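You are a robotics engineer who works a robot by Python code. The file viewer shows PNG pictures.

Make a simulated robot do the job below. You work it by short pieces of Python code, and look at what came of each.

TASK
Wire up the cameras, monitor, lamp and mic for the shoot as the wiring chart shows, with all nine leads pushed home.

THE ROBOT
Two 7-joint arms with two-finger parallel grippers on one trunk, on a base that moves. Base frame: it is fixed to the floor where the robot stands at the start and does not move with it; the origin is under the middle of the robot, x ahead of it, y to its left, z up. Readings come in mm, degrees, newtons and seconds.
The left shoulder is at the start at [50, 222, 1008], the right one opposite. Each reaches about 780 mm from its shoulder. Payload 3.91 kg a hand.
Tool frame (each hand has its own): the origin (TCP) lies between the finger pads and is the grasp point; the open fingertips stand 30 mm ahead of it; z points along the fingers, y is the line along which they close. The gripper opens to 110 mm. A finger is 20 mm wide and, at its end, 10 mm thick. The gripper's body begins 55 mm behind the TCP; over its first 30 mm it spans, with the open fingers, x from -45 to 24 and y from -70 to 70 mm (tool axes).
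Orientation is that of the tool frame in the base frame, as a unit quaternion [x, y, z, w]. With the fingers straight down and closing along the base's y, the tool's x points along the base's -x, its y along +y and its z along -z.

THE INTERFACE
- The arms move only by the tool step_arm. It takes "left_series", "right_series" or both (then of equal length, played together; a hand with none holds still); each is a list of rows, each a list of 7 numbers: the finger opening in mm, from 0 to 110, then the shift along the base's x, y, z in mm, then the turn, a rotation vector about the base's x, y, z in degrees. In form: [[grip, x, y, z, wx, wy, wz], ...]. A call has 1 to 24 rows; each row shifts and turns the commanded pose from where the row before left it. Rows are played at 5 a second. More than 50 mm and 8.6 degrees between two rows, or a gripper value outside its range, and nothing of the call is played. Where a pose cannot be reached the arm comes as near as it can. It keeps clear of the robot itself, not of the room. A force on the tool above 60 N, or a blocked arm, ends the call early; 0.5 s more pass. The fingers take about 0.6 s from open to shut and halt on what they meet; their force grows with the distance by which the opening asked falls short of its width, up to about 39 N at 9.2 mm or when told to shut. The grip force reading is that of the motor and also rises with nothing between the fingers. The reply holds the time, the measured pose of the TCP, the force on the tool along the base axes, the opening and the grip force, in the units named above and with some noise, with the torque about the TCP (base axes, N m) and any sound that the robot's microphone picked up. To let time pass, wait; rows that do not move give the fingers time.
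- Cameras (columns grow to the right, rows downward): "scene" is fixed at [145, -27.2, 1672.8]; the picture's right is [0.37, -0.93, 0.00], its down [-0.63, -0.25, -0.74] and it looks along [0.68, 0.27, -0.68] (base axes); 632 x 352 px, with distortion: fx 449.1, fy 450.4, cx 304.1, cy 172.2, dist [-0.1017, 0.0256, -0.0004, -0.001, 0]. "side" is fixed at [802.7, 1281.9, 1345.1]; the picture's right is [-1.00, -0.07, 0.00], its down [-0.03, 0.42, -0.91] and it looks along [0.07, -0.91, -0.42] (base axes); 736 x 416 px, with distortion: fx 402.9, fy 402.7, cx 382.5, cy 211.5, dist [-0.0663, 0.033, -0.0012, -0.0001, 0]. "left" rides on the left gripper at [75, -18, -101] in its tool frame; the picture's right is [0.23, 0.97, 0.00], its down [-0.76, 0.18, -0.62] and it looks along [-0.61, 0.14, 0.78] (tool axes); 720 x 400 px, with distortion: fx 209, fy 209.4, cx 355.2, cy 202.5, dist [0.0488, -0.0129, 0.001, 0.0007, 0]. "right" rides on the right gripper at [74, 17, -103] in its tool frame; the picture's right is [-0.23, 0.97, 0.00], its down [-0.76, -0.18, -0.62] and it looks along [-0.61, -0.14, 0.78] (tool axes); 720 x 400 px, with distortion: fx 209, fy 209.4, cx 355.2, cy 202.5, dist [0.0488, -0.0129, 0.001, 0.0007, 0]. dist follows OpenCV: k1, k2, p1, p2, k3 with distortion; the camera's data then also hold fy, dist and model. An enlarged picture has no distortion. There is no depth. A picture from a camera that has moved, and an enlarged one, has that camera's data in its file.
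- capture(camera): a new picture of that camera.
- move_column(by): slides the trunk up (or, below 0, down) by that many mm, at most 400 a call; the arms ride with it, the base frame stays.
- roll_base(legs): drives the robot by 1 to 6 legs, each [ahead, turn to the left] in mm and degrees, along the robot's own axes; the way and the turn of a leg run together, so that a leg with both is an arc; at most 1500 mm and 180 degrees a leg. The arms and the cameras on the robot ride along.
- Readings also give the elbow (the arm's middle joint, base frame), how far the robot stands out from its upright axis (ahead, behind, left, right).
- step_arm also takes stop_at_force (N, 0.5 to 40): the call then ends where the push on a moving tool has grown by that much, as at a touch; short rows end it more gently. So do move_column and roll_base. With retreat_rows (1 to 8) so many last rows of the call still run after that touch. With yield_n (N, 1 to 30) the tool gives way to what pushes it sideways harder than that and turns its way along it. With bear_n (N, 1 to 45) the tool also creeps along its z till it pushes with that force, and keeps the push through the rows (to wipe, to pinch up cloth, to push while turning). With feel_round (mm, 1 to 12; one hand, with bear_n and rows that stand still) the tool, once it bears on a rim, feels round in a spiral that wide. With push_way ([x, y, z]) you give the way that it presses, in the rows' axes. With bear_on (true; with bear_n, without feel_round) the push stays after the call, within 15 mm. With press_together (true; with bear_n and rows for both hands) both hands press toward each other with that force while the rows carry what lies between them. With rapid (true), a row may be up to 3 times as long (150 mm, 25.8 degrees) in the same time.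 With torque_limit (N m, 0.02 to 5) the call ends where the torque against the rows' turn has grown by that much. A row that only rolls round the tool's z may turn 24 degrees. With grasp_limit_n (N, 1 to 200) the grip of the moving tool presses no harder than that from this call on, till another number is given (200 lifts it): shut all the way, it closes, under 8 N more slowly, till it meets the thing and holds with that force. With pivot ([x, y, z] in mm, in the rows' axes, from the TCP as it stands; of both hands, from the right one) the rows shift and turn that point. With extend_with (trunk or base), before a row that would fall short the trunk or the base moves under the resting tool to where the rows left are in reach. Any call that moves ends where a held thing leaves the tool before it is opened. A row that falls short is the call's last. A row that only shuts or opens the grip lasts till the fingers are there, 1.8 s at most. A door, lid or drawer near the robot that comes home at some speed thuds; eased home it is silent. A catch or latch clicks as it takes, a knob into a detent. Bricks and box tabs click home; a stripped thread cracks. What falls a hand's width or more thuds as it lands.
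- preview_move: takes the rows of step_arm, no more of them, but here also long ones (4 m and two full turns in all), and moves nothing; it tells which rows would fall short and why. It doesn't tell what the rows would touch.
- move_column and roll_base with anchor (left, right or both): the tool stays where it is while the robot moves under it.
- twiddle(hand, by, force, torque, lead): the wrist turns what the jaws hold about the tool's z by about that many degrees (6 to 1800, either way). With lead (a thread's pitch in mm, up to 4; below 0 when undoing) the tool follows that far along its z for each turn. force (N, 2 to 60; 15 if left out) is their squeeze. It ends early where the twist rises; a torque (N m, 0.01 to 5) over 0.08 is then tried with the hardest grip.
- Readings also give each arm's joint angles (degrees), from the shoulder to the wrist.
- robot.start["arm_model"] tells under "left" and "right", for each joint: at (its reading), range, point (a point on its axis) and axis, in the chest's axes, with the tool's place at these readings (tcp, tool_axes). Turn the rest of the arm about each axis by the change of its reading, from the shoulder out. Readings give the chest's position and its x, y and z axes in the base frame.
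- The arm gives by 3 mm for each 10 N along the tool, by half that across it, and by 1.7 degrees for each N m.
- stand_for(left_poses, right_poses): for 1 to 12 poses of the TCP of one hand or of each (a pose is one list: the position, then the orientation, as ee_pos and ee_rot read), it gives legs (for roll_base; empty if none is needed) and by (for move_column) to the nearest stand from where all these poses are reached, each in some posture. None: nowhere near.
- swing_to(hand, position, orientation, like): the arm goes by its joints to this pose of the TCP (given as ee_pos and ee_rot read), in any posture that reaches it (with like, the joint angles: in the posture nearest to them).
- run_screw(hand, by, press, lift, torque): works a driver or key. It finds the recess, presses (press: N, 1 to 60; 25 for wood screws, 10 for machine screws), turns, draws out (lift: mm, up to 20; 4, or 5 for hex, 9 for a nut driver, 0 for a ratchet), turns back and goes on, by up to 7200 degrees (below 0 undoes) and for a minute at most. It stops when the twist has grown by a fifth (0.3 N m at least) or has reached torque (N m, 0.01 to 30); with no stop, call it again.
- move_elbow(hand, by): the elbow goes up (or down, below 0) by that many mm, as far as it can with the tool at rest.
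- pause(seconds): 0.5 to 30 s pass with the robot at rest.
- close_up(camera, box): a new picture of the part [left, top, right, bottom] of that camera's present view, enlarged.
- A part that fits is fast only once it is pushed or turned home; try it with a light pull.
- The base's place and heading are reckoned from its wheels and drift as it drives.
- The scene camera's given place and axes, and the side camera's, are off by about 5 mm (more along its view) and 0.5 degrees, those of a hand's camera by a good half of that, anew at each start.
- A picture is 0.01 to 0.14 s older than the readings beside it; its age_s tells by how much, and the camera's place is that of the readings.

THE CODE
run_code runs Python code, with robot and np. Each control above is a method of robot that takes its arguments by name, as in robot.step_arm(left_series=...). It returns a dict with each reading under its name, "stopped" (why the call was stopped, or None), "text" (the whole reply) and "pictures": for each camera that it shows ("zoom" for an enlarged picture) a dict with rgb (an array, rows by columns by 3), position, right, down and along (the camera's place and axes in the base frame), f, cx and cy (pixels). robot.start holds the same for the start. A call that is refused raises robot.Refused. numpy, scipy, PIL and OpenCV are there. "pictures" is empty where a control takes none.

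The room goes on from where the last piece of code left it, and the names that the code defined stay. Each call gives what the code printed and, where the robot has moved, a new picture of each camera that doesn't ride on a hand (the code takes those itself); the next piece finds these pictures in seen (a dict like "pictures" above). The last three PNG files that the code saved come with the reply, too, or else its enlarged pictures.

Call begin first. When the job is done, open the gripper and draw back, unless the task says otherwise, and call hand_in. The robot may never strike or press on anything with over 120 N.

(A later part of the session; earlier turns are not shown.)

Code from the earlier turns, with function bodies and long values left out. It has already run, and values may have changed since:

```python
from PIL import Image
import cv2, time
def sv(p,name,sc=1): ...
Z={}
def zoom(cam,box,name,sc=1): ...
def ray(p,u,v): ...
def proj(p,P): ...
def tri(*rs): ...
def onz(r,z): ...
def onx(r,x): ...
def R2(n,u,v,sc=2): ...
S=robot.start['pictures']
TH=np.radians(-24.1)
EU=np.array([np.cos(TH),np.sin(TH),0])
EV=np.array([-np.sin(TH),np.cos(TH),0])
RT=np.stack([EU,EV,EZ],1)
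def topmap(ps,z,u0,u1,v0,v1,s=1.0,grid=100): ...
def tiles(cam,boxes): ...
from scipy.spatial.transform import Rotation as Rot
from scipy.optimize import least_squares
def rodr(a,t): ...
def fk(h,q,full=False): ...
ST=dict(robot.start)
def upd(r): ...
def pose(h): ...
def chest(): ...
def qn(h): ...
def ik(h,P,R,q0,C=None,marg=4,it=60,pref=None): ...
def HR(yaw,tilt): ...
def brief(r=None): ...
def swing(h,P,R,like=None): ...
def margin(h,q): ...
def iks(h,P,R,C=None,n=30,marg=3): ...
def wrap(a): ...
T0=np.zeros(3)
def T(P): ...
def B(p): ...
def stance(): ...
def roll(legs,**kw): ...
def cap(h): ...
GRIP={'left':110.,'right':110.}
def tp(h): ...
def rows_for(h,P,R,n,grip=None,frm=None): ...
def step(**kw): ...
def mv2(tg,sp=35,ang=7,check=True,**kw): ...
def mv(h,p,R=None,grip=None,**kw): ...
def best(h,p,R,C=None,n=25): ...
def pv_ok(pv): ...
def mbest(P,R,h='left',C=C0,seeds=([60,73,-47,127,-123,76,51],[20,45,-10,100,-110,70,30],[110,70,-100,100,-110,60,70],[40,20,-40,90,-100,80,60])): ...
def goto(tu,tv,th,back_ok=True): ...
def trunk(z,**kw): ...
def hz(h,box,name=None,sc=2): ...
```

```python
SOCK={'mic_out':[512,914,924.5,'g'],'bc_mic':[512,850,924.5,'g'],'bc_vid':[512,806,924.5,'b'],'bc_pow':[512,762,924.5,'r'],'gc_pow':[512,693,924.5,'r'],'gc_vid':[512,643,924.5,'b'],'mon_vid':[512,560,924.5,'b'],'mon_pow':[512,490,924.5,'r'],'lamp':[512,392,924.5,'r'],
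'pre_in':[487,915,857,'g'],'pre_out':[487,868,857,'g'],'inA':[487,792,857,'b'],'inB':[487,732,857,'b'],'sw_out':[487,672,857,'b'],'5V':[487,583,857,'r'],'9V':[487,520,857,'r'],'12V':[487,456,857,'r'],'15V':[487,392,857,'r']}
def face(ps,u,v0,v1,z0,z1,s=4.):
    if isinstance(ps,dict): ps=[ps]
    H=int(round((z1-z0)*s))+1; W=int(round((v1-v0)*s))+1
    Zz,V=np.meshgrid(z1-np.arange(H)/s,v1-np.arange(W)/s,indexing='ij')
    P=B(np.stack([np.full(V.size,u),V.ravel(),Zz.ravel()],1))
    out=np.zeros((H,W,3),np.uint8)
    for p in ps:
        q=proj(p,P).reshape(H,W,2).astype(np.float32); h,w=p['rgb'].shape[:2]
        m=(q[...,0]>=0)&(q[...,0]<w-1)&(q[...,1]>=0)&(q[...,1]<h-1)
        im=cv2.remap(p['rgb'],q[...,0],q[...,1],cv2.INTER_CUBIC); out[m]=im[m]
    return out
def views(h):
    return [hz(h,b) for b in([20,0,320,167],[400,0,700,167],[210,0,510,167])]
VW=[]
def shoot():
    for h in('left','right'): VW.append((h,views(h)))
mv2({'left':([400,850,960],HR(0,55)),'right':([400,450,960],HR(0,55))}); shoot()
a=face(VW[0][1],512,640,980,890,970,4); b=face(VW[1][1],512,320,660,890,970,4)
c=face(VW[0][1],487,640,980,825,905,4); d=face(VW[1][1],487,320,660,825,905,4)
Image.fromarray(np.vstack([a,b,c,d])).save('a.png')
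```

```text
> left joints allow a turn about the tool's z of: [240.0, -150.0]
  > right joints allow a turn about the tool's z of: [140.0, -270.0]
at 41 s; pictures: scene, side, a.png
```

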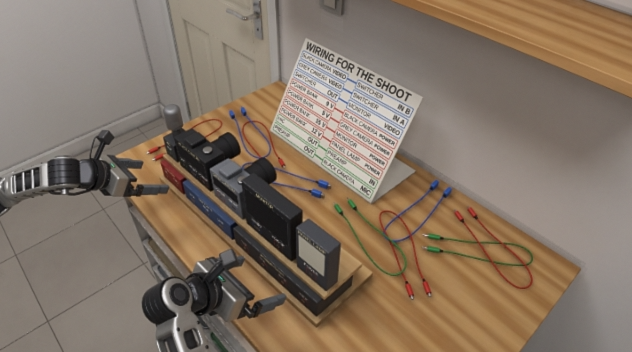

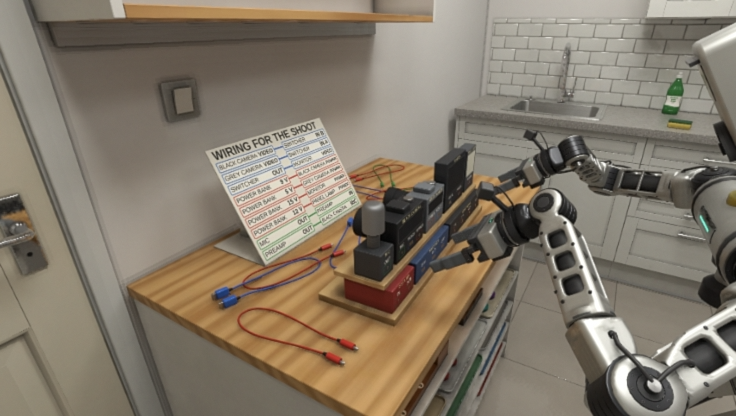

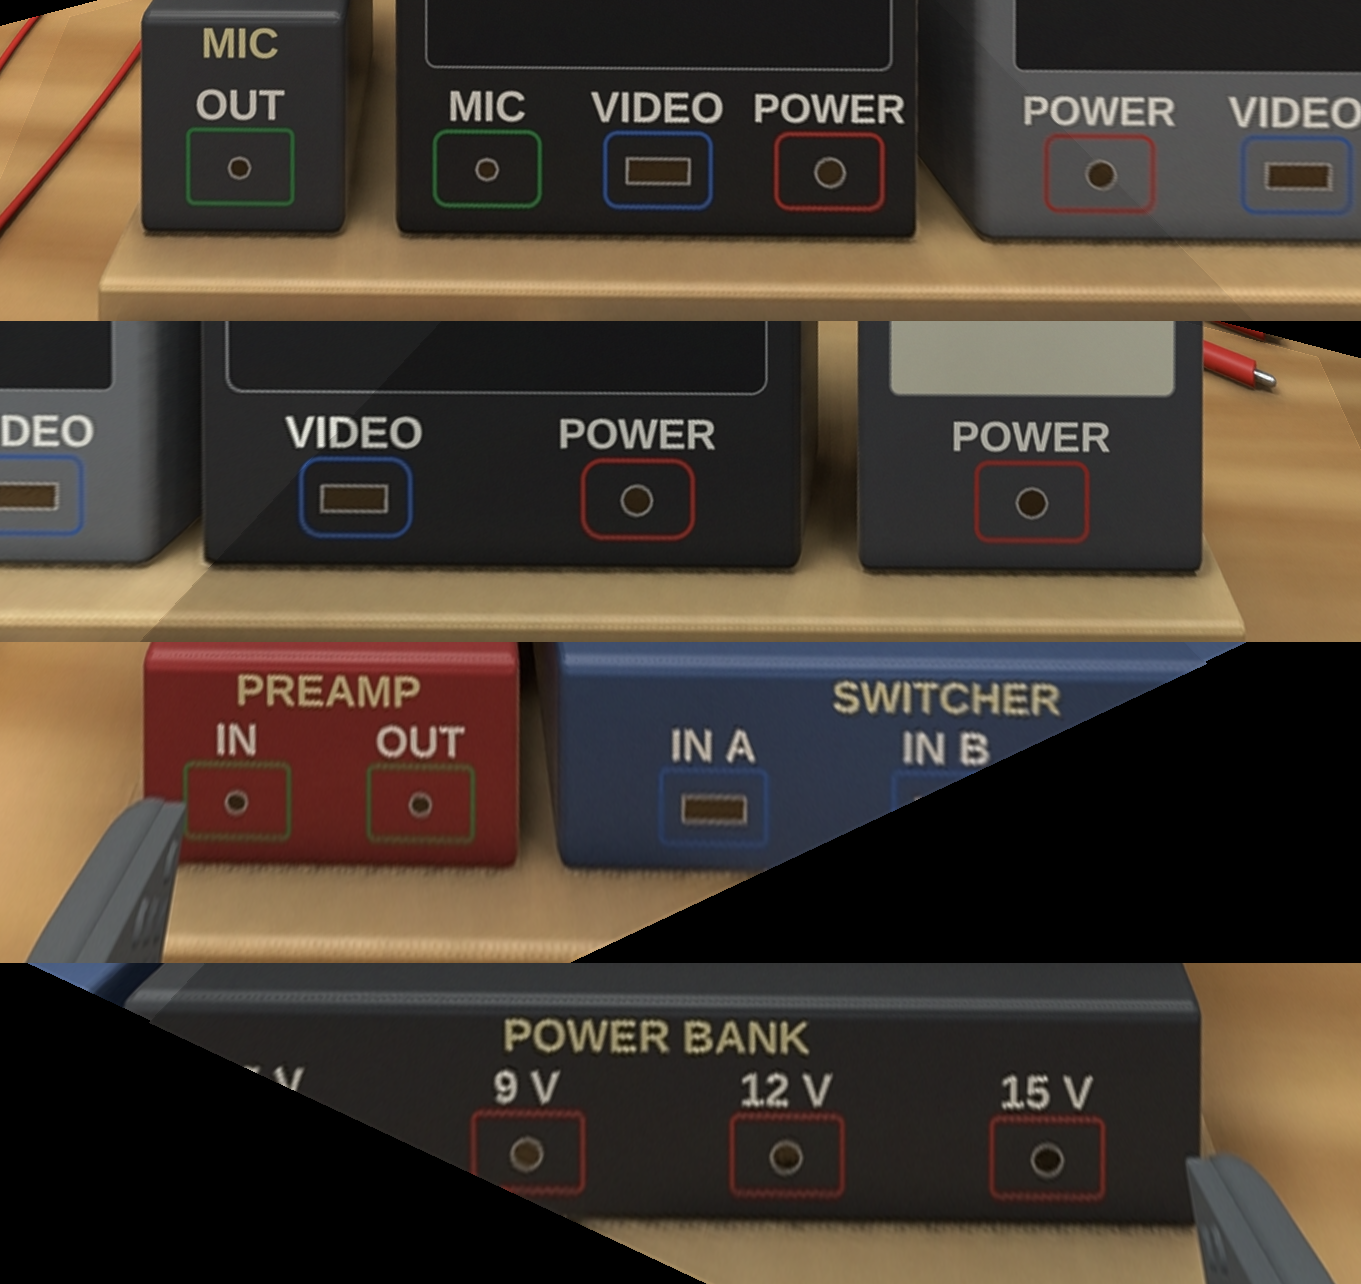

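```python
CAM0={}
for h in('left','right'):
    p=cap(h); P,R=pose(h)
    CAM0[h]=(R.T@(p['position']-P),R.T@np.stack([p['right'],p['down'],p['along']],1)); print(h,CAM0[h][0].round(2),CAM0[h][1].round(4).tolist())
WIDE={k:S['left'][k] for k in('f','fy','cx','cy','dist')}
CAL={h:np.zeros(6) for h in CAM0}   # shift (tool mm), turn (tool deg)
def campose(h,tcp,cal=None):
    cal=CAL[h] if cal is None else cal
    P,R=tcp; t,Rc=CAM0[h]; Rc=Rot.from_rotvec(np.radians(cal[3:])).as_matrix()@Rc
    M=R@Rc; return dict(position=P+R@(t+cal[:3]),right=M[:,0],down=M[:,1],along=M[:,2])
def widecam(h): d=dict(WIDE); d.update(campose(h,pose(h))); return d
def hz(h,box,name=None,sc=2):
    r=robot.close_up(camera=h,box=[float(b) for b in box]); p=dict(r['pictures']['zoom']); upd(r)
    p['hand']=h; p['raw']={k:p[k] for k in('position','right','down','along')}
    # tool pose that belongs to this picture, from the camera's given place
    t,Rc=CAM0[h]; M=np.stack([p['right'],p['down'],p['along']],1); U,_,Vt=np.linalg.svd(M@Rc.T); R=U@Vt
    p['tcp']=(p['position']-R@t,R); p.update(campose(h,p['tcp']))
    if name: Z[name]=p; sv(p,name+'.png',sc)
    return p
def zat(h,pT,w=120,name=None,sc=2):
    c=proj(widecam(h),B(pT)); hh=w*400/720
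    x0=np.clip(c[0]-w/2,0,720-w); y0=np.clip(c[1]-hh/2,0,400-hh)
    return hz(h,[x0,y0,x0+w,y0+hh],name,sc)
SS=8
def templ(kind):
    n=int(11*SS); y,x=np.mgrid[-int(6*SS):int(6*SS)+1,-n:n+1]/SS
    if kind=='b': d=np.maximum(np.abs(x)-8.0,np.abs(y)-3.3)
    else: d=np.hypot(x,y)-(2.6 if kind=='g' else 3.6)
    t=np.exp(-d**2/(2*.35**2))
    if kind!='b': t=t[:,n-6*SS:n+6*SS+1]
    return t.astype(np.float32)
TM={k:templ(k) for k in 'gbr'}
def find_sock(p,name,rad=8,at=None):
    u,v,z,k=SOCK[name]
    if at is not None: u,v,z=at
    t=TM[k]; hy=(t.shape[0]-1)/2/SS+rad; hx=(t.shape[1]-1)/2/SS+rad
    im=face(p,u,v-hx,v+hx,z-hy,z+hy,SS); g=im.min(2).astype(np.float32)
    g=cv2.GaussianBlur(g,(0,0),1.); g=cv2.morphologyEx(g,cv2.MORPH_TOPHAT,cv2.getStructuringElement(cv2.MORPH_ELLIPSE,(17,17)))
    c=cv2.matchTemplate(g,t,cv2.TM_CCOEFF_NORMED); j,i=np.unravel_index(c.argmax(),c.shape)
    dv=rad-i/SS; dz=rad-j/SS
    return np.array([u,v+dv,z+dz]),float(c.max()),im
def visible(h,pT):
    w=widecam(h); c=proj(w,B(pT)); d=B(pT)-w['position']
    return 60<c[0]<660 and 22<c[1]<215 and d@w['along']>0 and np.linalg.norm(d)<340 and (d@RT)[0]/np.linalg.norm(d)>0.33
OBS=[]
def observe(h,names=None,store=True,thr=.55,rad=8):
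    out=[]
    for n in names or SOCK:
        if not visible(h,SOCK[n][:3]): continue
        p=zat(h,SOCK[n][:3],130); X,c,im=find_sock(p,n,rad)
        if c>thr:
            px=proj(p,B(X)); xy=np.array([(px[0]-p['cx'])/p['f'],(px[1]-p['cy'])/p['f']])
            out.append(dict(h=h,n=n,xy=xy,tcp=p['tcp'],X=X,c=c))
    print(h,[(o['n'],*np.round(o['X'][1:]-SOCK[o['n']][1:3],1).tolist(),round(o['c'],2)) for o in out])
    if store: OBS.extend(out)
    return out
t0=time.time(); observe('left'); observe('right'); print(time.time()-t0)
```

```text
left [  73.25  -17.88 -101.35] [[0.2282, -0.7623, -0.6058], [0.9736, 0.1774, 0.1435], [-0.002, -0.6225, 0.7825]]
right [  73.4    15.19 -102.36] [[-0.2269, -0.7621, -0.6063], [0.9738, -0.1776, -0.1413], [0.0001, -0.6225, 0.7826]]
left [('mic_out', 6.1, 3.6, 0.91), ('bc_mic', 8.0, 3.2, 0.85), ('pre_in', 5.9, 8.0, 0.93), ('pre_out', 6.9, 7.5, 0.95)]
right [('9V', 8.0, 0.4, 0.89), ('12V', 7.4, -0.4, 0.96), ('15V', 6.1, -1.2, 0.96)]
19.399049758911133
at 41 s; pictures: 084_zoom.png, 085_zoom.png, 086_zoom.png
```

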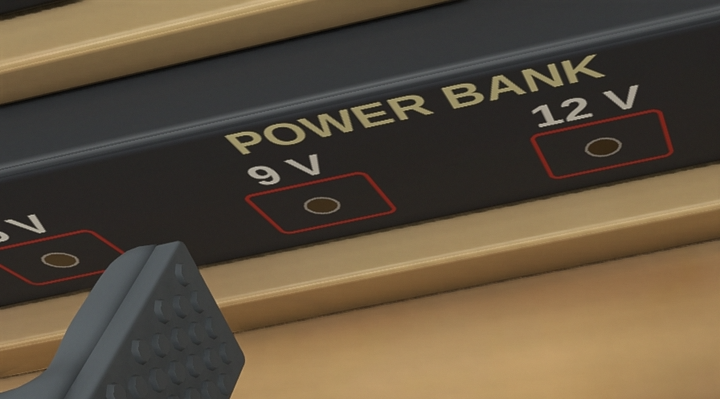

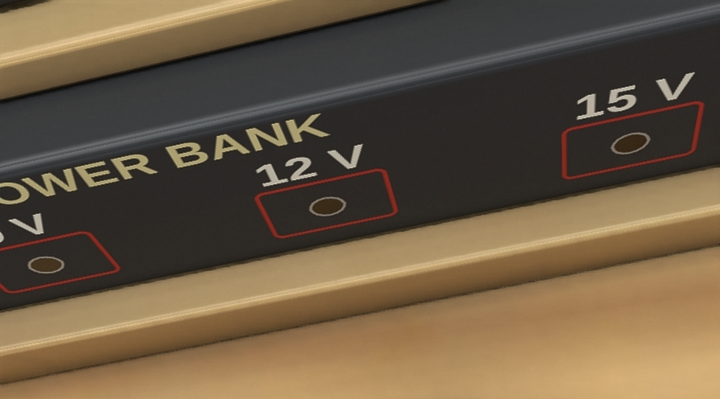

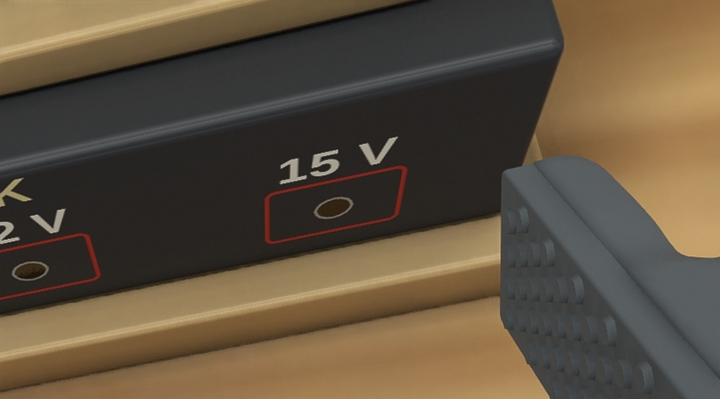

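```python
def tiny(): Image.fromarray(np.zeros((8,8,3),np.uint8)).save('t.png')
for h in('left','right'):
    for i in range(5):
        r=robot.capture(camera=h); p=r['pictures'][h]
        print(h,r.get(h+'_ee_pos'),r.get(h+'_ee_rot'),p['position'],p['along'],p['right'])
print(r['text'])
for i in range(4):
    r=robot.pause(seconds=.5); print(r['left_ee_pos'],r['left_ee_rot'],r['left_contact_force'],r['left_joint angles'],r['chest position'])
tiny()
```

```text
left None None [ 684.3  645.  1079. ] [ 0.2083 -0.2471 -0.9463] [-0.2811 -0.9418  0.1841]
left None None [ 684.3  645.  1079. ] [ 0.2083 -0.2471 -0.9463] [-0.2811 -0.9418  0.1841]
left None None [ 684.3  645.  1079. ] [ 0.2083 -0.2471 -0.9463] [-0.2811 -0.9418  0.1841]
left None None [ 684.3  645.  1079. ] [ 0.2083 -0.2471 -0.9463] [-0.2811 -0.9418  0.1841]
left None None [ 684.3  645.  1079. ] [ 0.2083 -0.2471 -0.9463] [-0.2811 -0.9418  0.1841]
right None None [ 502.5  251.2 1078.8] [ 0.3261  0.0074 -0.9453] [-0.5151 -0.837  -0.1843]
right None None [ 502.5  251.2 1078.8] [ 0.3261  0.0074 -0.9453] [-0.5151 -0.837  -0.1843]
right None None [ 502.5  251.2 1078.8] [ 0.3261  0.0074 -0.9453] [-0.5151 -0.837  -0.1843]
right None None [ 502.5  251.2 1078.8] [ 0.3261  0.0074 -0.9453] [-0.5151 -0.837  -0.1843]
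right None None [ 502.5  251.2 1078.8] [ 0.3261  0.0074 -0.9453] [-0.5151 -0.837  -0.1843]
taken
[714.1, 612.2, 960.2] [0.868, -0.187, 0.451, 0.095] [0.3, 0.4, -0.2] [67.1, 50.4, -49.1, 118.2, -138.7, 84.6, 51.7] [134.8, 622.2, 1007.3]
[713.3, 612.5, 959.6] [0.868, -0.187, 0.451, 0.095] [0.3, -0.6, 0.1] [67.1, 50.4, -49.1, 118.2, -138.7, 84.6, 51.7] [134.8, 622.2, 1007.3]
[713.4, 612.6, 959.6] [0.868, -0.187, 0.451, 0.095] [-0.2, -0.6, 0.7] [67.1, 50.4, -49.1, 118.2, -138.7, 84.6, 51.7] [134.8, 622.2, 1007.3]
[713.4, 612.6, 959.6] [0.868, -0.187, 0.451, 0.095] [-0.4, -1.2, -0.1] [67.1, 50.4, -49.1, 118.2, -138.7, 84.6, 51.7] [134.8, 622.2, 1007.3]
at 43 s; pictures: scene, side, t.png
```

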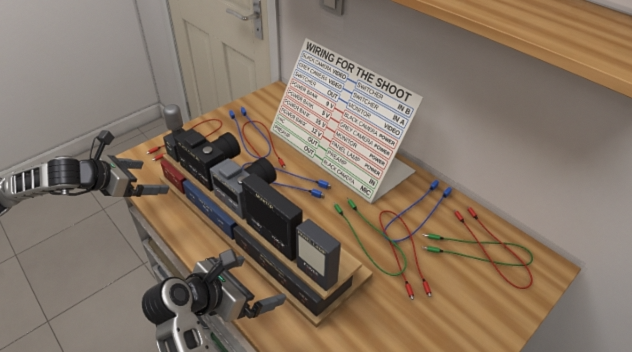

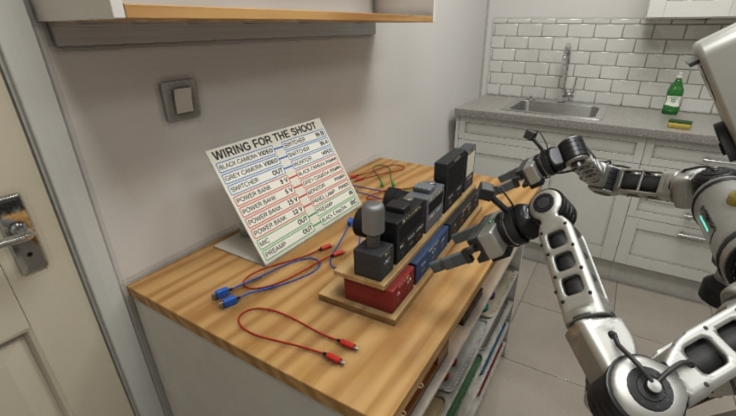

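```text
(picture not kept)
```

```python
def settle(t=.5): return upd(robot.pause(seconds=t))
acc={'left':[],'right':[]}
for i in range(8):
    settle()
    for h in acc: acc[h].append(pose(h))
for h in acc:
    p=cap(h); P=np.mean([a[0] for a in acc[h]],0); R=Rot.from_matrix([a[1] for a in acc[h]]).mean().as_matrix()
    M=R.T@np.stack([p['right'],p['down'],p['along']],1); U,_,Vt=np.linalg.svd(M)
    CAM0[h]=(R.T@(p['position']-P),U@Vt); print(h,CAM0[h][0].round(2),CAM0[h][1].round(4).tolist())
OBS=[]
for n in SOCK: SOCK[n][1]+=9
def step(**kw):
    r=upd(robot.step_arm(**kw))
    for h in('left','right'):
        if h+'_series' in kw: GRIP[h]=kw[h+'_series'][-1][0]
    if r['stopped']: print('STOPPED:',r['stopped'])
    for l in r['text'].split('\n'):
        if not any(l.startswith(k) for k in('clock','left_','right_','trunk travel','robot x','stands out','chest ','stopped','at ','left joints allow','right joints allow')) and l.strip(): print('  >',l)
    return r
def observe(h,names=None,store=True,thr=.7,rad=12,quiet=False):
    out=[]; ps=[]
    for n in names or SOCK:
        if not visible(h,SOCK[n][:3]): continue
        p=None
        for pp in ps:
            q=proj(pp,B(np.array(SOCK[n][:3])+[[0,22,16],[0,-22,16],[0,22,-16],[0,-22,-16]]))
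            if (q>0).all() and (q[:,0]<720).all() and (q[:,1]<400).all(): p=pp
        if p is None: p=zat(h,np.array(SOCK[n][:3])+[0,-25,0],200); ps.append(p)
        X,c,im=find_sock(p,n,rad)
        if c>thr:
            px=proj(p,B(X)); xy=np.array([(px[0]-p['cx'])/p['f'],(px[1]-p['cy'])/p['f']])
            out.append(dict(h=h,n=n,xy=xy,tcp=p['tcp'],X=X,c=c))
    if not quiet: print(h,[(o['n'],*np.round(o['X'][1:]-SOCK[o['n']][1:3],1).tolist(),round(o['c'],2)) for o in out])
    if store: OBS.extend(out)
    return out
observe('left'); observe('right')
for L,Rr in [(([390,920,900],HR(-20,50)),([390,360,900],HR(20,50))),
             (([380,760,940],HR(0,50)),([380,440,880],HR(-15,45))),
             (([410,690,900],HR(15,45)),([380,380,960],HR(0,50)))]:
    try: mv2({'left':L,'right':Rr})
    except RuntimeError as e: print(e); continue
    settle(); observe('left'); observe('right')
tiny()
```

```text
left [ 73.48 -17.09 -99.47] [[0.2274, -0.7621, -0.6063], [0.9738, 0.1761, 0.1439], [-0.0029, -0.6231, 0.7821]]
right [  72.63   16.65 -102.23] [[-0.2271, -0.7632, -0.6049], [0.9739, -0.1779, -0.1412], [0.0002, -0.6212, 0.7837]]
left [('mic_out', -4.1, 3.0, 0.92), ('bc_mic', -1.6, 2.4, 0.95), ('bc_vid', -0.2, 2.0, 0.79), ('bc_pow', 0.9, 1.6, 0.94), ('gc_pow', 2.4, 0.9, 0.88), ('gc_vid', 3.0, 0.5, 0.84), ('pre_in', -4.4, 8.0, 0.96), ('pre_out', -3.0, 7.2, 0.97), ('inA', -0.1, 6.0, 0.87), ('inB', 1.6, 5.0, 0.7), ('sw_out', 3.0, 4.1, 0.92)]
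right [('gc_vid', -0.8, 2.9, 0.89), ('mon_vid', 0.6, 2.2, 0.94), ('mon_pow', 0.4, 1.8, 0.97), ('lamp', 0.2, 1.0, 0.93), ('5V', -1.6, 3.0, 0.97), ('9V', -2.5, 2.2, 0.98), ('12V', -2.8, 1.4, 0.98), ('15V', -3.5, 0.6, 0.98)]
left [('pre_in', -1.6, 7.8, 0.92), ('pre_out', -0.2, 7.1, 0.93), ('inA', 2.8, 6.0, 0.8), ('inB', 4.5, 5.2, 0.85), ('sw_out', 5.8, 4.5, 0.88)]
right [('5V', 0.2, 2.9, 0.97), ('9V', -0.4, 2.2, 0.98), ('12V', -0.6, 1.4, 0.97), ('15V', -1.4, 0.8, 0.96)]
left [('bc_pow', -1.4, 1.1, 0.91), ('gc_pow', 0.5, 0.8, 0.83), ('gc_vid', 1.6, 0.6, 0.75), ('mon_vid', 4.1, 0.1, 0.86), ('pre_in', -7.9, 6.4, 0.95), ('pre_out', -6.5, 6.0, 0.95), ('inA', -3.2, 5.2, 0.83), ('inB', -1.1, 4.6, 0.86), ('sw_out', 0.8, 4.1, 0.88), ('5V', 2.9, 3.4, 0.94)]
right [('sw_out', -1.4, 3.1, 0.93), ('5V', -0.6, 2.4, 0.97), ('9V', -1.6, 1.8, 0.96), ('12V', -2.4, 1.2, 0.96), ('15V', -3.6, 0.6, 0.94)]
left [('gc_vid', 1.2, -1.5, 0.77), ('mon_vid', 2.8, -2.0, 0.88), ('inA', -3.2, 2.8, 0.82), ('inB', -1.2, 2.0, 0.85), ('sw_out', 0.2, 1.1, 0.9), ('5V', 1.4, -0.1, 0.97), ('9V', 0.4, -1.0, 0.97)]
right [('mon_vid', 2.6, 1.2, 0.96), ('mon_pow', 2.1, 0.9, 0.97), ('lamp', 1.8, 0.5, 0.92), ('9V', -0.5, 0.4, 0.97), ('12V', -1.2, -0.1, 0.97), ('15V', -2.2, -0.6, 0.97)]
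at 53 s; pictures: scene, side, t.png
```

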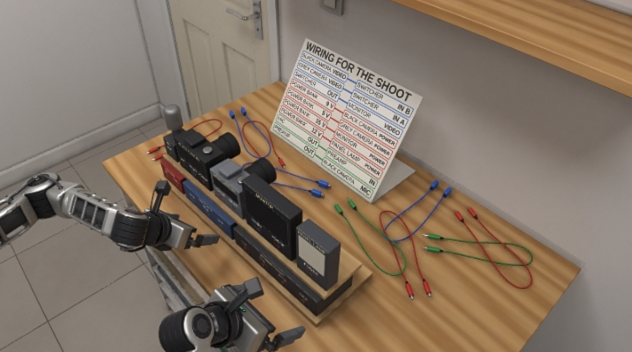

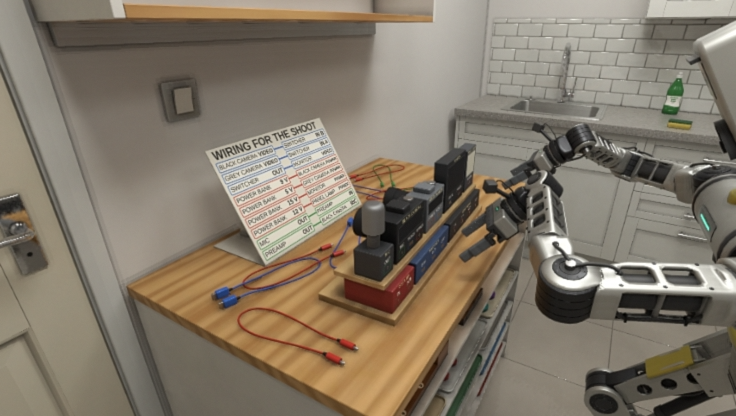

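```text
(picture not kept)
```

```python
NAMES=list(SOCK); UP=NAMES[:9]
def ba(obs,free_pose=False):
    def unpack(x):
        cal={'left':x[:6],'right':x[6:12]}; dth,uU,uL,zU,zL=x[12:17]; vs=dict(zip(NAMES,x[17:35])); return cal,dth,uU,uL,zU,zL,vs
    def res(x):
        cal,dth,uU,uL,zU,zL,vs=unpack(x); Rz=Rot.from_euler('z',dth,degrees=True).as_matrix(); c0=np.array([500,650,0]); r=[]
        for o in obs:
            X=np.array([uU,vs[o['n']],zU] if o['n'] in UP else [uL,vs[o['n']],zL]); X=B(Rz@(X-c0)+c0)
            c=campose(o['h'],o['tcp'],cal[o['h']]); d=X-c['position']; w=d@c['along']
            r+=list((np.array([d@c['right'],d@c['down']])/w-o['xy'])*w/0.2)
        for h in cal: r+=list(cal[h][:3]/3)+list(cal[h][3:]/.4)
        return np.array(r)
    x0=np.r_[np.zeros(12),0,512,487,924,857,[SOCK[n][1] for n in NAMES]]
    s=least_squares(res,x0,loss='soft_l1'); r=res(s.x)[:-12].reshape(-1,2)*.2
    cov=np.linalg.inv(s.jac.T@s.jac)
    return unpack(s.x),r,np.sqrt(np.diag(cov))
(cal,dth,uU,uL,zU,zL,vs),r,sd=ba(OBS)
print({h:c.round(2) for h,c in cal.items()},np.round([dth,uU,uL,zU,zL],2),{n:round(v,1) for n,v in vs.items()}); print('rms',r.std(0),'sd',sd[:17].round(2))
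print([(o['h'][0],o['n'],*rr.round(1).tolist()) for o,rr in zip(OBS,r)])
for k in range(3):
    settle(1)
    for h in('left','right'):
        p=cap(h); P,R=pose(h); print(h,(R.T@(p['position']-P)).round(2),(R.T@p['along']).round(4))
tiny()
```

```text
{'left': array([ 1.91,  3.9 , -4.4 ,  0.18, -0.14,  0.1 ]), 'right': array([ 0.11, -1.42,  0.74, -0.31, -0.28,  0.1 ])} [-5.6000e-01  5.1126e+02  4.8677e+02  9.2681e+02  8.6014e+02] {'mic_out': np.float64(917.4), 'bc_mic': np.float64(854.1), 'bc_vid': np.float64(810.6), 'bc_pow': np.float64(766.7), 'gc_pow': np.float64(698.7), 'gc_vid': np.float64(649.6), 'mon_vid': np.float64(568.7), 'mon_pow': np.float64(499.0), 'lamp': np.float64(402.3), 'pre_in': np.float64(918.7), 'pre_out': np.float64(871.0), 'inA': np.float64(795.8), 'inB': np.float64(736.5), 'sw_out': np.float64(677.2), '5V': np.float64(589.2), '9V': np.float64(525.9), '12V': np.float64(462.1), '15V': np.float64(398.3)}
rms [0.29888022 0.31690542] sd [0.7  0.64 1.19 0.09 0.13 0.05 1.02 0.57 0.87 0.1  0.11 0.06 0.06 0.39
 0.28 1.31 1.27]
[('l', 'mic_out', 0.0, -0.2), ('l', 'bc_mic', 0.0, -0.3), ('l', 'bc_vid', 0.0, -0.4), ('l', 'bc_pow', 0.4, -0.3), ('l', 'gc_pow', 0.7, -0.4), ('l', 'gc_vid', 0.5, -0.4), ('l', 'pre_in', 0.1, -0.3), ('l', 'pre_out', 0.2, -0.3), ('l', 'inA', -0.0, -0.4), ('l', 'inB', 0.0, -0.4), ('l', 'sw_out', 0.1, -0.3), ('r', 'gc_vid', 0.6, 0.6), ('r', 'mon_vid', 0.1, 0.6), ('r', 'mon_pow', 0.1, 0.6), ('r', 'lamp', 0.0, 0.5), ('r', '5V', 0.4, 0.3), ('r', '9V', 0.0, 0.3), ('r', '12V', 0.0, 0.2), ('r', '15V', 0.0, 0.1), ('l', 'pre_in', 0.2, 0.6), ('l', 'pre_out', 0.1, 0.5), ('l', 'inA', -0.0, 0.2), ('l', 'inB', 0.0, 0.1), ('l', 'sw_out', 0.1, 0.0), ('r', '5V', -0.1, 0.1), ('r', '9V', 0.0, 0.1), ('r', '12V', 0.1, -0.1), ('r', '15V', 0.2, -0.0), ('l',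 'bc_pow', -0.3, 0.1), ('l', 'gc_pow', -0.4, 0.2), ('l', 'gc_vid', -0.6, 0.3), ('l', 'mon_vid', -0.1, 0.4), ('l', 'pre_in', -0.3, -0.1), ('l', 'pre_out', -0.3, 0.0), ('l', 'inA', -0.6, 0.1), ('l', 'inB', -0.7, 0.1), ('l', 'sw_out', -0.8, 0.3), ('l', '5V', -0.7, 0.6), ('r', 'sw_out', 0.1, -0.0), ('r', '5V', 0.0, -0.1), ('r', '9V', -0.1, -0.2), ('r', '12V', -0.0, -0.3), ('r', '15V', -0.1, -0.4), ('l', 'gc_vid', -0.1, -0.1), ('l', 'mon_vid', 0.1, -0.0), ('l', 'inA', 0.5, 0.1), ('l', 'inB', 0.2, 0.1), ('l', 'sw_out', -0.0, -0.0), ('l', '5V', -0.0, 0.0), ('l', '9V', 0.1, 0.2), ('r', 'mon_vid', -0.2, -0.2), ('r', 'mon_pow', -0.1, -0.2), ('r', 'lamp', 0.0, 0.1), ('r', '9V', -0.4, -0.6), ('r', '12V', -0.3, -0.5), ('r', '15V', -0.3, -0.4)]
left [  71.65  -19.22 -100.96] [-0.6072  0.1432  0.7816]
right [  72.82   16.32 -102.59] [-0.6087 -0.1399  0.781 ]
left [  71.59  -19.12 -100.87] [-0.6071  0.1432  0.7816]
right [  72.82   16.32 -102.59] [-0.6086 -0.1399  0.781 ]
left [  71.59  -19.12 -100.87] [-0.6071  0.1432  0.7816]
right [  72.82   16.32 -102.59] [-0.6087 -0.1397  0.781 ]
at 56 s; pictures: scene, side, t.png
```

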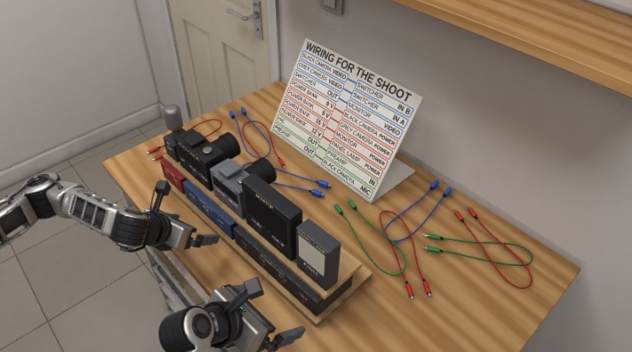

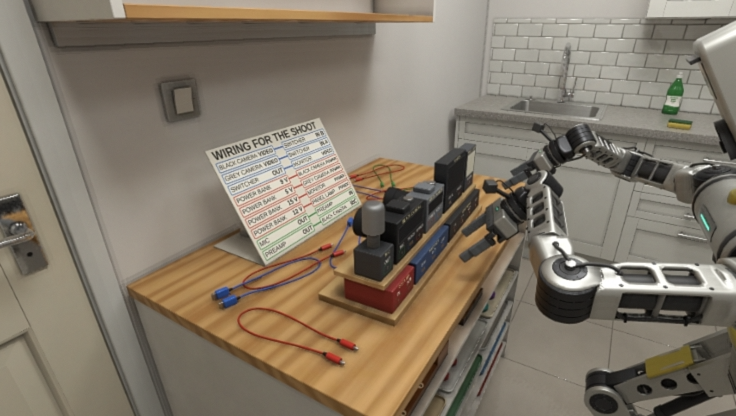

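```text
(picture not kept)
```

```python
def xy_of(p,u,v,sc=2): return np.array([((u+.5)/sc-.5-p['cx'])/p['f'],((v+.5)/sc-.5-p['cy'])/p['f']])
for h,nm,px in(('left','a',[(427,461),(427,552),(980,584),(942,655)]),('right','b',[(422,586),(464,661),(995,461),(995,552)])):
    Rc=Rot.from_rotvec(np.radians(cal[h][3:])).as_matrix()@CAM0[h][1]
    xy=[xy_of(Z[nm],*a) for a in px]
    def res(x):
        w=x[3]; X=np.array([[w,-55,30],[-w,-55,30],[w,55,30],[-w,55,30]])-x[:3]; c=X@Rc
        return ((c[:,:2]/c[:,2:]-xy)*c[:,2:]).ravel()
    s=least_squares(res,[75,0,-100,10]); print(h,s.x.round(2),s.fun.round(2),'BA',(CAM0[h][0]+cal[h][:3]).round(2))
```

```text
left [  70.7   -16.58 -103.07    9.29] [-0.07  0.35 -0.02  0.05  0.06 -0.36  0.02 -0.04] BA [  75.39  -13.19 -103.87]
right [ 68.8   15.56 -98.58   9.3 ] [ 0.18  0.09 -0.17 -0.01  0.07 -0.17 -0.09  0.09] BA [  72.74   15.23 -101.49]
at 56 s; pictures: none, as the robot has not moved
```

```python
def grip(h,g,**kw):
    return step(**{h+'_series':[[float(g),0,0,0,0,0,0]]},**kw)
step(left_series=[[30,0,0,0,0,0,0]]*3,right_series=[[30,0,0,0,0,0,0]]*3); settle(); brief()
for h,nm in(('left','a'),('right','b')):
    p=hz(h,[295,115,415,182],nm)
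    A=np.array(Image.open(nm+'.png')); P,R=p['tcp']; g=ST[h+'_finger_gap']/2
    t={'left':[70.7,-16.58,-103.07],'right':[68.8,15.56,-98.58]}[h]; Rc=Rot.from_rotvec(np.radians(cal[h][3:])).as_matrix()@CAM0[h][1]
    for X in([9.3,g,30],[9.3,-g,30],[-9.3,g,30],[-9.3,-g,30]):
        c=(np.array(X)-t)@Rc; q=(c[:2]/c[2]*p['f']+[p['cx'],p['cy']]+.5)*2-.5; cv2.circle(A,tuple(int(round(a)) for a in q),3,(255,0,0),-1); print(q.round())
    Image.fromarray(A).save(nm+'.png')
```

```text
l: [657.4 461.7 901.6] F[-0.1 -0.1  0. ] gap 30.1 q[  83   19  -77   99 -141  100   84]
r: [500.4 191.2 962.9] F[ 0.4 -0.2 -0.8] gap 30.3 q[  72   59  -52  122 -129   85   54]
base [133.6, 621.5, -23.2] out [575.0, 293.0, 361.0, 540.0] chest [133.8, 621.3, 1010.7] t=57.2
[1017.  512.]
[506. 402.]
[929. 776.]
[453. 682.]
[951. 401.]
[419. 519.]
[1006.  690.]
[512. 791.]
at 57 s; pictures: scene, side, a.png, b.png
```

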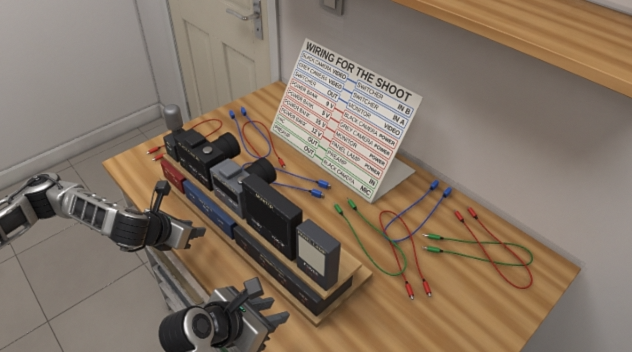

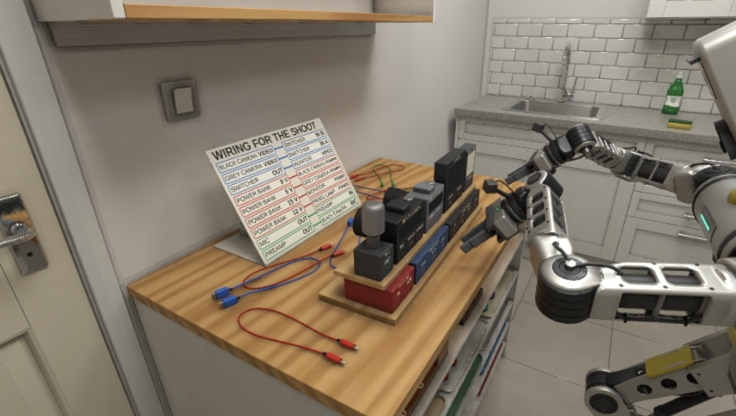

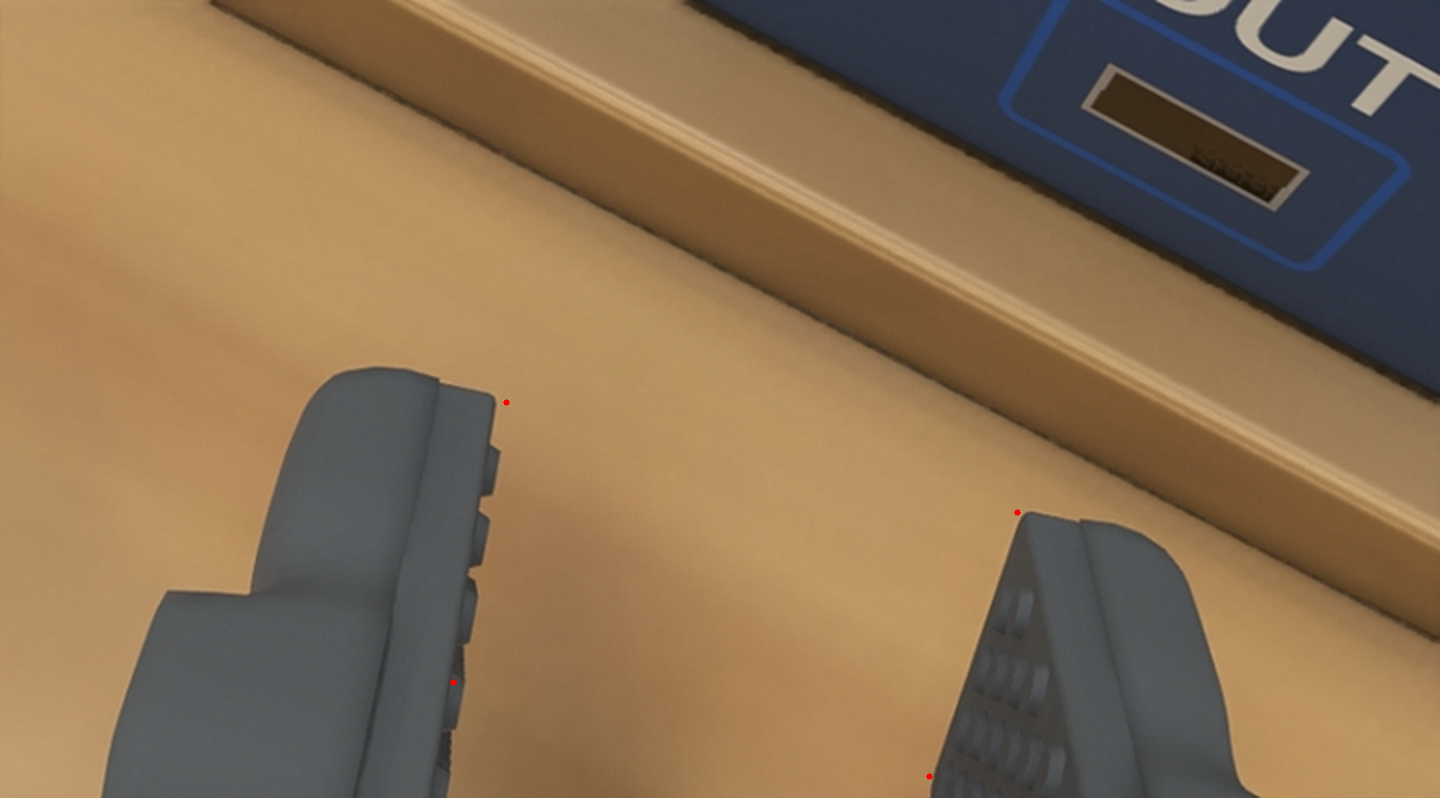

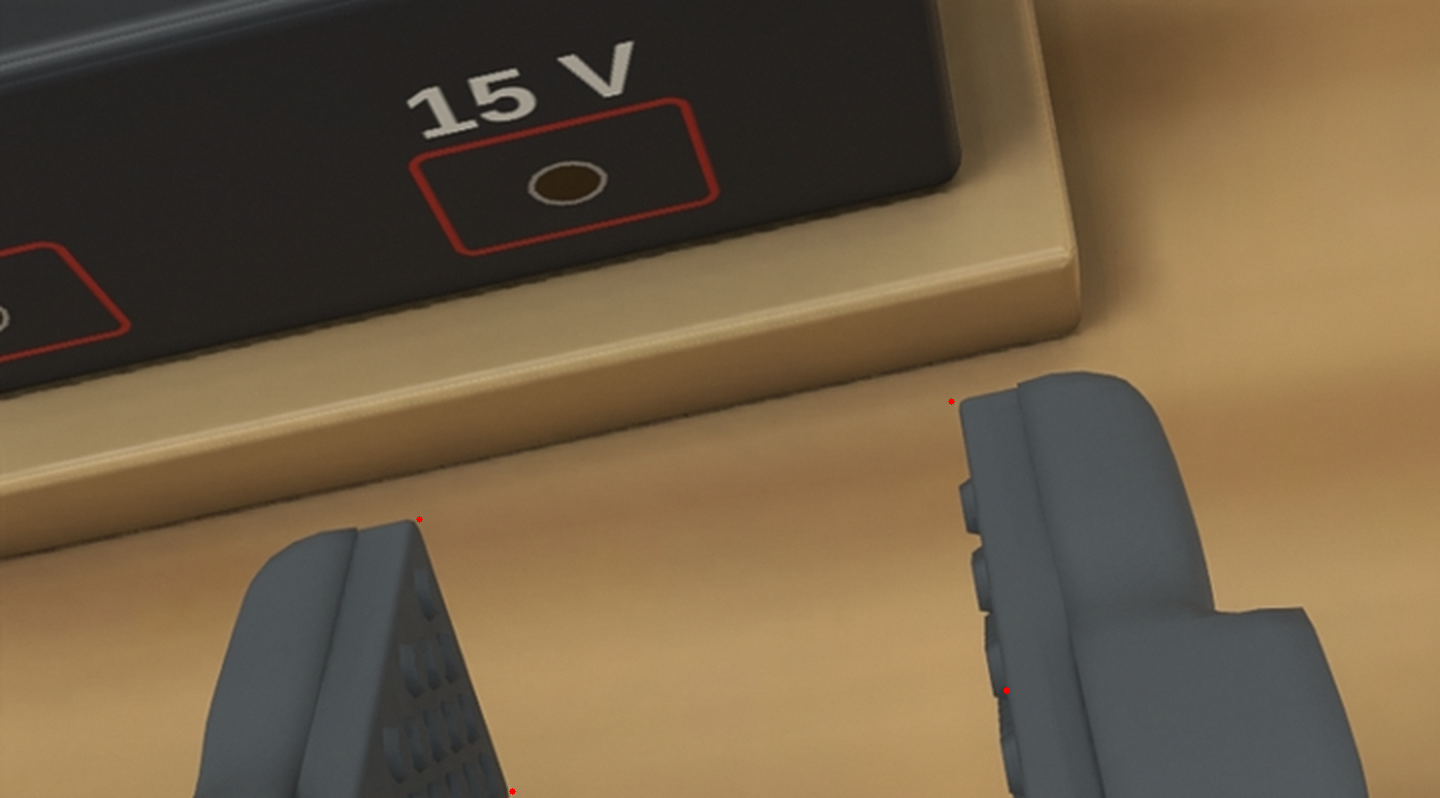

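```python
FT={}
old={'left':[(427,461),(427,552),(980,584),(942,655)],'right':[(422,586),(464,661),(995,461),(995,552)]}
# the earlier enlarged pictures had the box [150,0,570,230]; take it again for its f, cx, cy
for h,nm,px in(('left','a',[(496,397),(1025,511)]),('right','b',[(414,519),(960,402)])):
    po=hz(h,[150,0,570,230]); CAL[h]=cal[h].copy()
    Rc=Rot.from_rotvec(np.radians(cal[h][3:])).as_matrix()@CAM0[h][1]
    xy=np.array([xy_of(po,*a) for a in old[h]]+[xy_of(Z[nm],*a) for a in px]); g=ST[h+'_finger_gap']/2
    def res(x):
        w,e=x[3:5]; X=np.array([[w,-55-e,30],[-w,-55-e,30],[w,55+e,30],[-w,55+e,30],[w,-g-e,30],[w,g+e,30]])-x[:3]; c=X@Rc
        return ((c[:,:2]/c[:,2:]-xy)*c[:,2:]).ravel()
    s=least_squares(res,[75,0,-100,10,0]); print(h,s.x.round(2),s.fun.round(2)); FT[h]=s.x[:3]
def setframe(dth,du=0,dv=0,c0=np.array([500,650,0.])):
    """the model point X is really at Rz(dth)(X-c0)+c0+(du,dv) of the present table frame"""
    global TH,RT,T0,EU,EV
    Rz=Rot.from_euler('z',dth,degrees=True).as_matrix()
    T0=B(c0+[du,dv,0]-Rz@c0); RT=RT@Rz; TH+=np.radians(dth)
setframe(dth,uU-512,9-9)
for n in NAMES: SOCK[n][:3]=[512 if n in UP else 512+uL-uU,vs[n],zU if n in UP else zL]
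def tool(h,p=None):
    """true tool pose in the table frame, from the camera's pose"""
    if p is None:
        q=robot.capture(camera=h)['pictures'][h]; t,Rc=CAM0[h]; M=np.stack([q['right'],q['down'],q['along']],1); U,_,Vt=np.linalg.svd(M@Rc.T); R=U@Vt; tcp=(q['position']-R@t,R)
    else: tcp=p['tcp']
    c=campose(h,tcp); R=tcp[1]
    return (c['position']-R@FT[h]-T0)@RT, RT.T@R
def rel(h,d,n=1,w=(0,0,0),g=None,**kw):
    d=RT@np.array(d,float)/n; w=RT@np.array(w,float)/n
    return step(**{h+'_series':[[float(GRIP[h] if g is None else g),*map(float,d),*map(float,w)]]*n},**kw)
mv2({'left':([410,760,870],HR(0,45)),'right':([410,420,870],HR(0,45))}); settle()
for h in('left','right'):
    r=rel(h,[0,0,-36],18,stop_at_force=3); settle(); P,R=tool(h)
    print(h,'read',tp(h)[0].round(1),'cam',P.round(1),'corner z',(P+R@[-9.4,0,30])[2].round(1),ST[h+'_contact_force'])
    rel(h,[0,0,40],2)
tiny()
```

```text
left [  71.6   -16.78 -104.85    9.46    0.72] [-0.09  0.27 -0.03  0.05  0.07 -0.45 -0.01 -0.06  0.03  0.1   0.02  0.1 ]
right [ 69.47  15.68 -99.82   9.38   0.53] [ 0.22  0.1  -0.14 -0.02  0.1  -0.16 -0.06  0.09 -0.04  0.09 -0.09 -0.1 ]
STOPPED: stopped in row 13 (left hand): the force on the tool changed by as much as was asked; the commanded pose now lies on the row's line, as far along as the tool got
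left read [408.3 760.4 847.7] cam [412.4 757.3 850.4] corner z 822.6 [-0.2, 0.8, -0.4]
STOPPED: stopped in row 12 (right hand): the force on the tool changed by as much as was asked; the commanded pose now lies on the row's line, as far along as the tool got
right read [410.  421.  848.7] cam [411.2 421.6 853. ] corner z 825.1 [0.0, -0.2, -0.3]
at 68 s; pictures: scene, side, t.png
```

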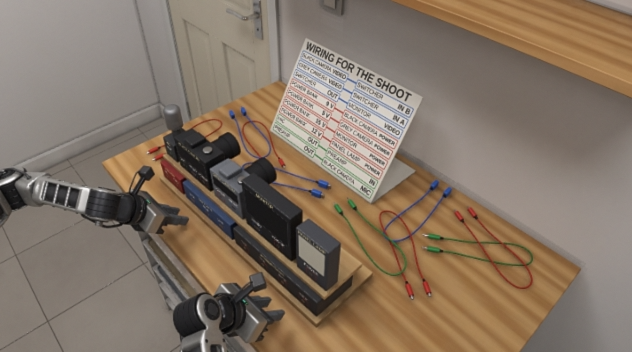

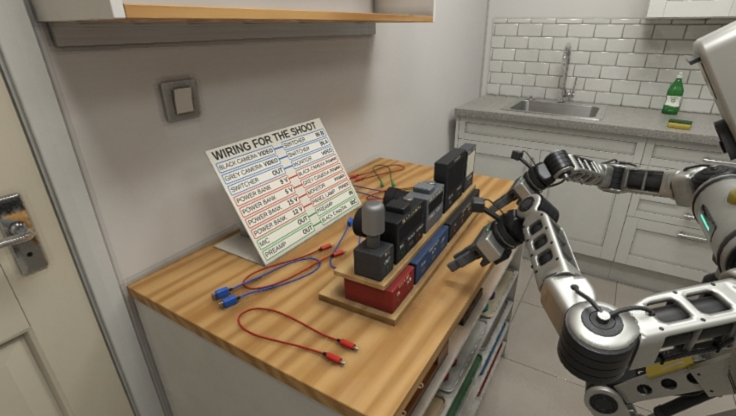

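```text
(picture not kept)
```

```python
for h in('left','right'):
    rel(h,[0,0,-36],2); settle()
    r=rel(h,[0,0,0],10,bear_n=4,push_way=[0,0,-1],bear_on=True); settle(); P,R=tool(h)
    print(h,'read',tp(h)[0].round(1),'cam',P.round(1),'corner z',(P+R@[-9.4,0,30])[2].round(1),ST[h+'_contact_force'],Rot.from_matrix(R@HR(0,45).T).as_rotvec(degrees=True).round(2))
    rel(h,[0,0,60],2)
tiny()
```

```text
left read [408.9 761.5 848.3] cam [413.1 758.6 851.1] corner z 823.3 [0.4, 0.4, 3.2] [ 0.1  -0.26  0.2 ]
right read [407.6 421.5 848.8] cam [410.1 422.7 852.7] corner z 824.9 [-0.5, -1.0, 2.9] [-0.06 -0.01 -0.16]
at 77 s; pictures: scene, side, t.png
```

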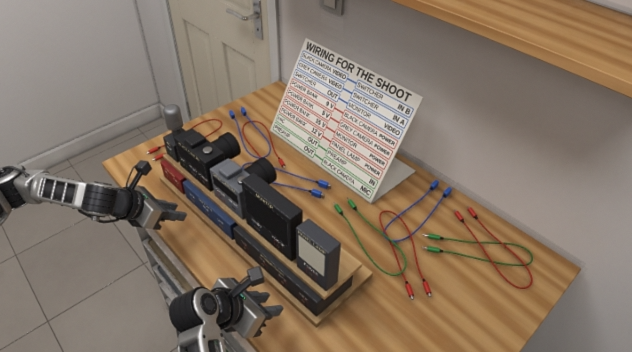

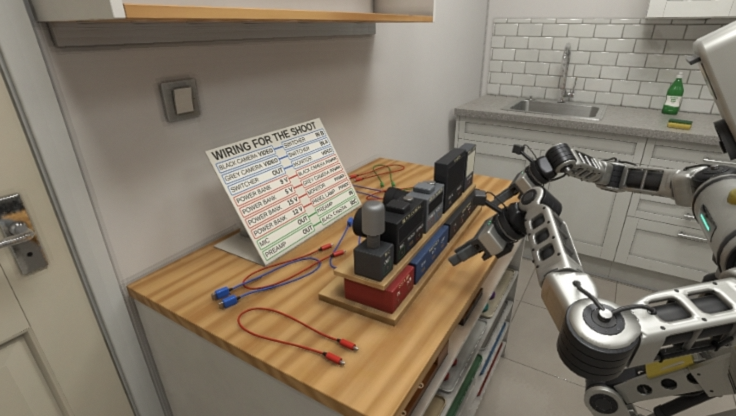

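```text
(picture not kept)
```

```python
ZT={'left':823.5,'right':824.7}; ZTAB=824
def RB(p,yaw=0,tilt=45):
    u,v,hd=stance(); R=Rot.from_euler('z',hd,degrees=True).as_matrix()
    return R@np.array([p[0],p[1],0.])+[u,v,p[2]],HR(hd+yaw,tilt)
# boxes in the table frame: u0,u1,v0,v1,ztop
BOX={'mic':(505,575,885,950,1050),'cams':(505,650,615,880,1005),'mon':(505,570,355,612,1050),'rack':(470,650,345,960,912),'chart':(825,1060,480,925,1095),'table':(350,1075,0,1145,824)}
def boxd(P,b):
    d=np.maximum(np.maximum([b[0],b[2],0]-P,P-[b[1],b[3],b[4]]),0); return np.linalg.norm(d,axis=-1)
def clear(h,q=None,C=None):
    c,Rc=C if C is not None else chest(); p,R,pts,axs=fk(h,qn(h) if q is None else q,True); pts=T(pts@Rc.T+c); out={}
    s=np.linspace(0,1,12)[:,None]
    for nm,a,b,r in(('upper',pts[1],pts[3],60),('fore',pts[3],pts[5],50)):
        L=a+(b-a)*s; d={k:boxd(L,bx).min()-r for k,bx in BOX.items()}; k=min(d,key=d.get); out[nm]=(k,int(d[k]))
    return out
def home(x=480,y=230,dz=-20,hs=('left','right')):
    z=ST['chest position'][2]+dz
    return mv2({h:RB([x,y if h=='left' else -y,z]) for h in hs})
home(dz=0); trunk(1110); brief()
goto(30,230,0); brief()
```

```text
WARN right off by 4.2
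l: [ 665.5  643.6 1108.6] F[ 0.2 -0.8 -0.2] gap 29.7 q[  90   57  -61  121 -115   93   57]
r: [ 488.3  221.5 1110.2] F[-0.2  0.2 -0.3] gap 30.2 q[  80   52  -48  120 -120  100   54]
base [133.6, 621.4, -23.2] out [510.0, 293.0, 531.0, 518.0] chest [133.1, 620.5, 1109.1] t=80.3
stance [ 37.6 228.8   0.4]
l: [ 653.8  206.6 1109.9] F[0.7 0.1 0.7] gap 29.7 q[  90   57  -60  121 -115   93   57]
r: [ 464.9 -209.9 1111.5] F[-0.2  0.2  0.7] gap 30.2 q[  80   52  -48  120 -120  100   54]
base [125.2, 199.7, -24.3] out [510.0, 293.0, 530.0, 518.0] chest [121.1, 197.5, 1108.2] t=89.3
at 89 s; pictures: scene, side
```

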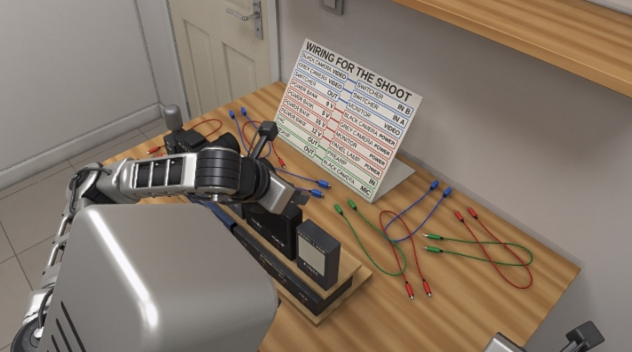

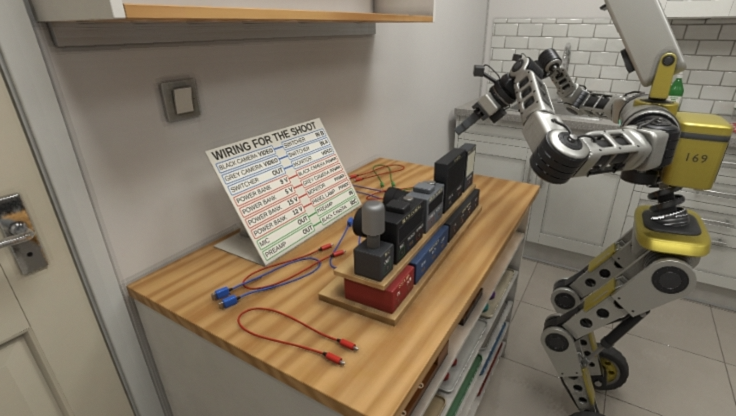

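```python
def look(h,u0,u1,v0,v1,z=829,s=2,grid=50,name='a',ret=False):
    w=widecam(h); q=proj(w,B(np.array([[u,v,z] for u in(u0,u1) for v in(v0,v1)])))
    x0,y0=np.maximum(q.min(0),0); x1,y1=np.minimum(q.max(0),[720,400])
    if x1-x0<120: m=(x0+x1)/2; x0,x1=np.clip(m-60,0,600),np.clip(m+60,120,720)
    p=hz(h,[x0,y0,x1,y1]); im=topmap([p],z,u0,u1,v0,v1,s,grid)
    if name: Image.fromarray(im).save(name+'.png')
    Z['look']=p
    return (p,im) if ret else p
mv2({'left':([560,330,1100],HR(0,55)),'right':([560,100,1100],HR(0,55))}); settle(); brief(); print(clear('left'),clear('right'))
look('left',500,1060,-20,620,s=1.8)
```

```text
l: [ 640.    76.2 1099.4] F[ 0.5  0.4 -0.1] gap 29.7 q[  89   34  -69  114 -136   94   70]
r: [ 547.  -132.8 1100.5] F[-0.3 -1.1  0.2] gap 30.2 q[  81   34  -59  115 -140   98   62]
base [125.2, 199.7, -24.3] out [555.0, 293.0, 438.0, 443.0] chest [121.2, 197.7, 1108.2] t=91.2
{'upper': ('mon', 114), 'fore': ('mon', 120)} {'upper': ('table', 231), 'fore': ('table', 244)}
at 91 s; pictures: scene, side, a.png
```

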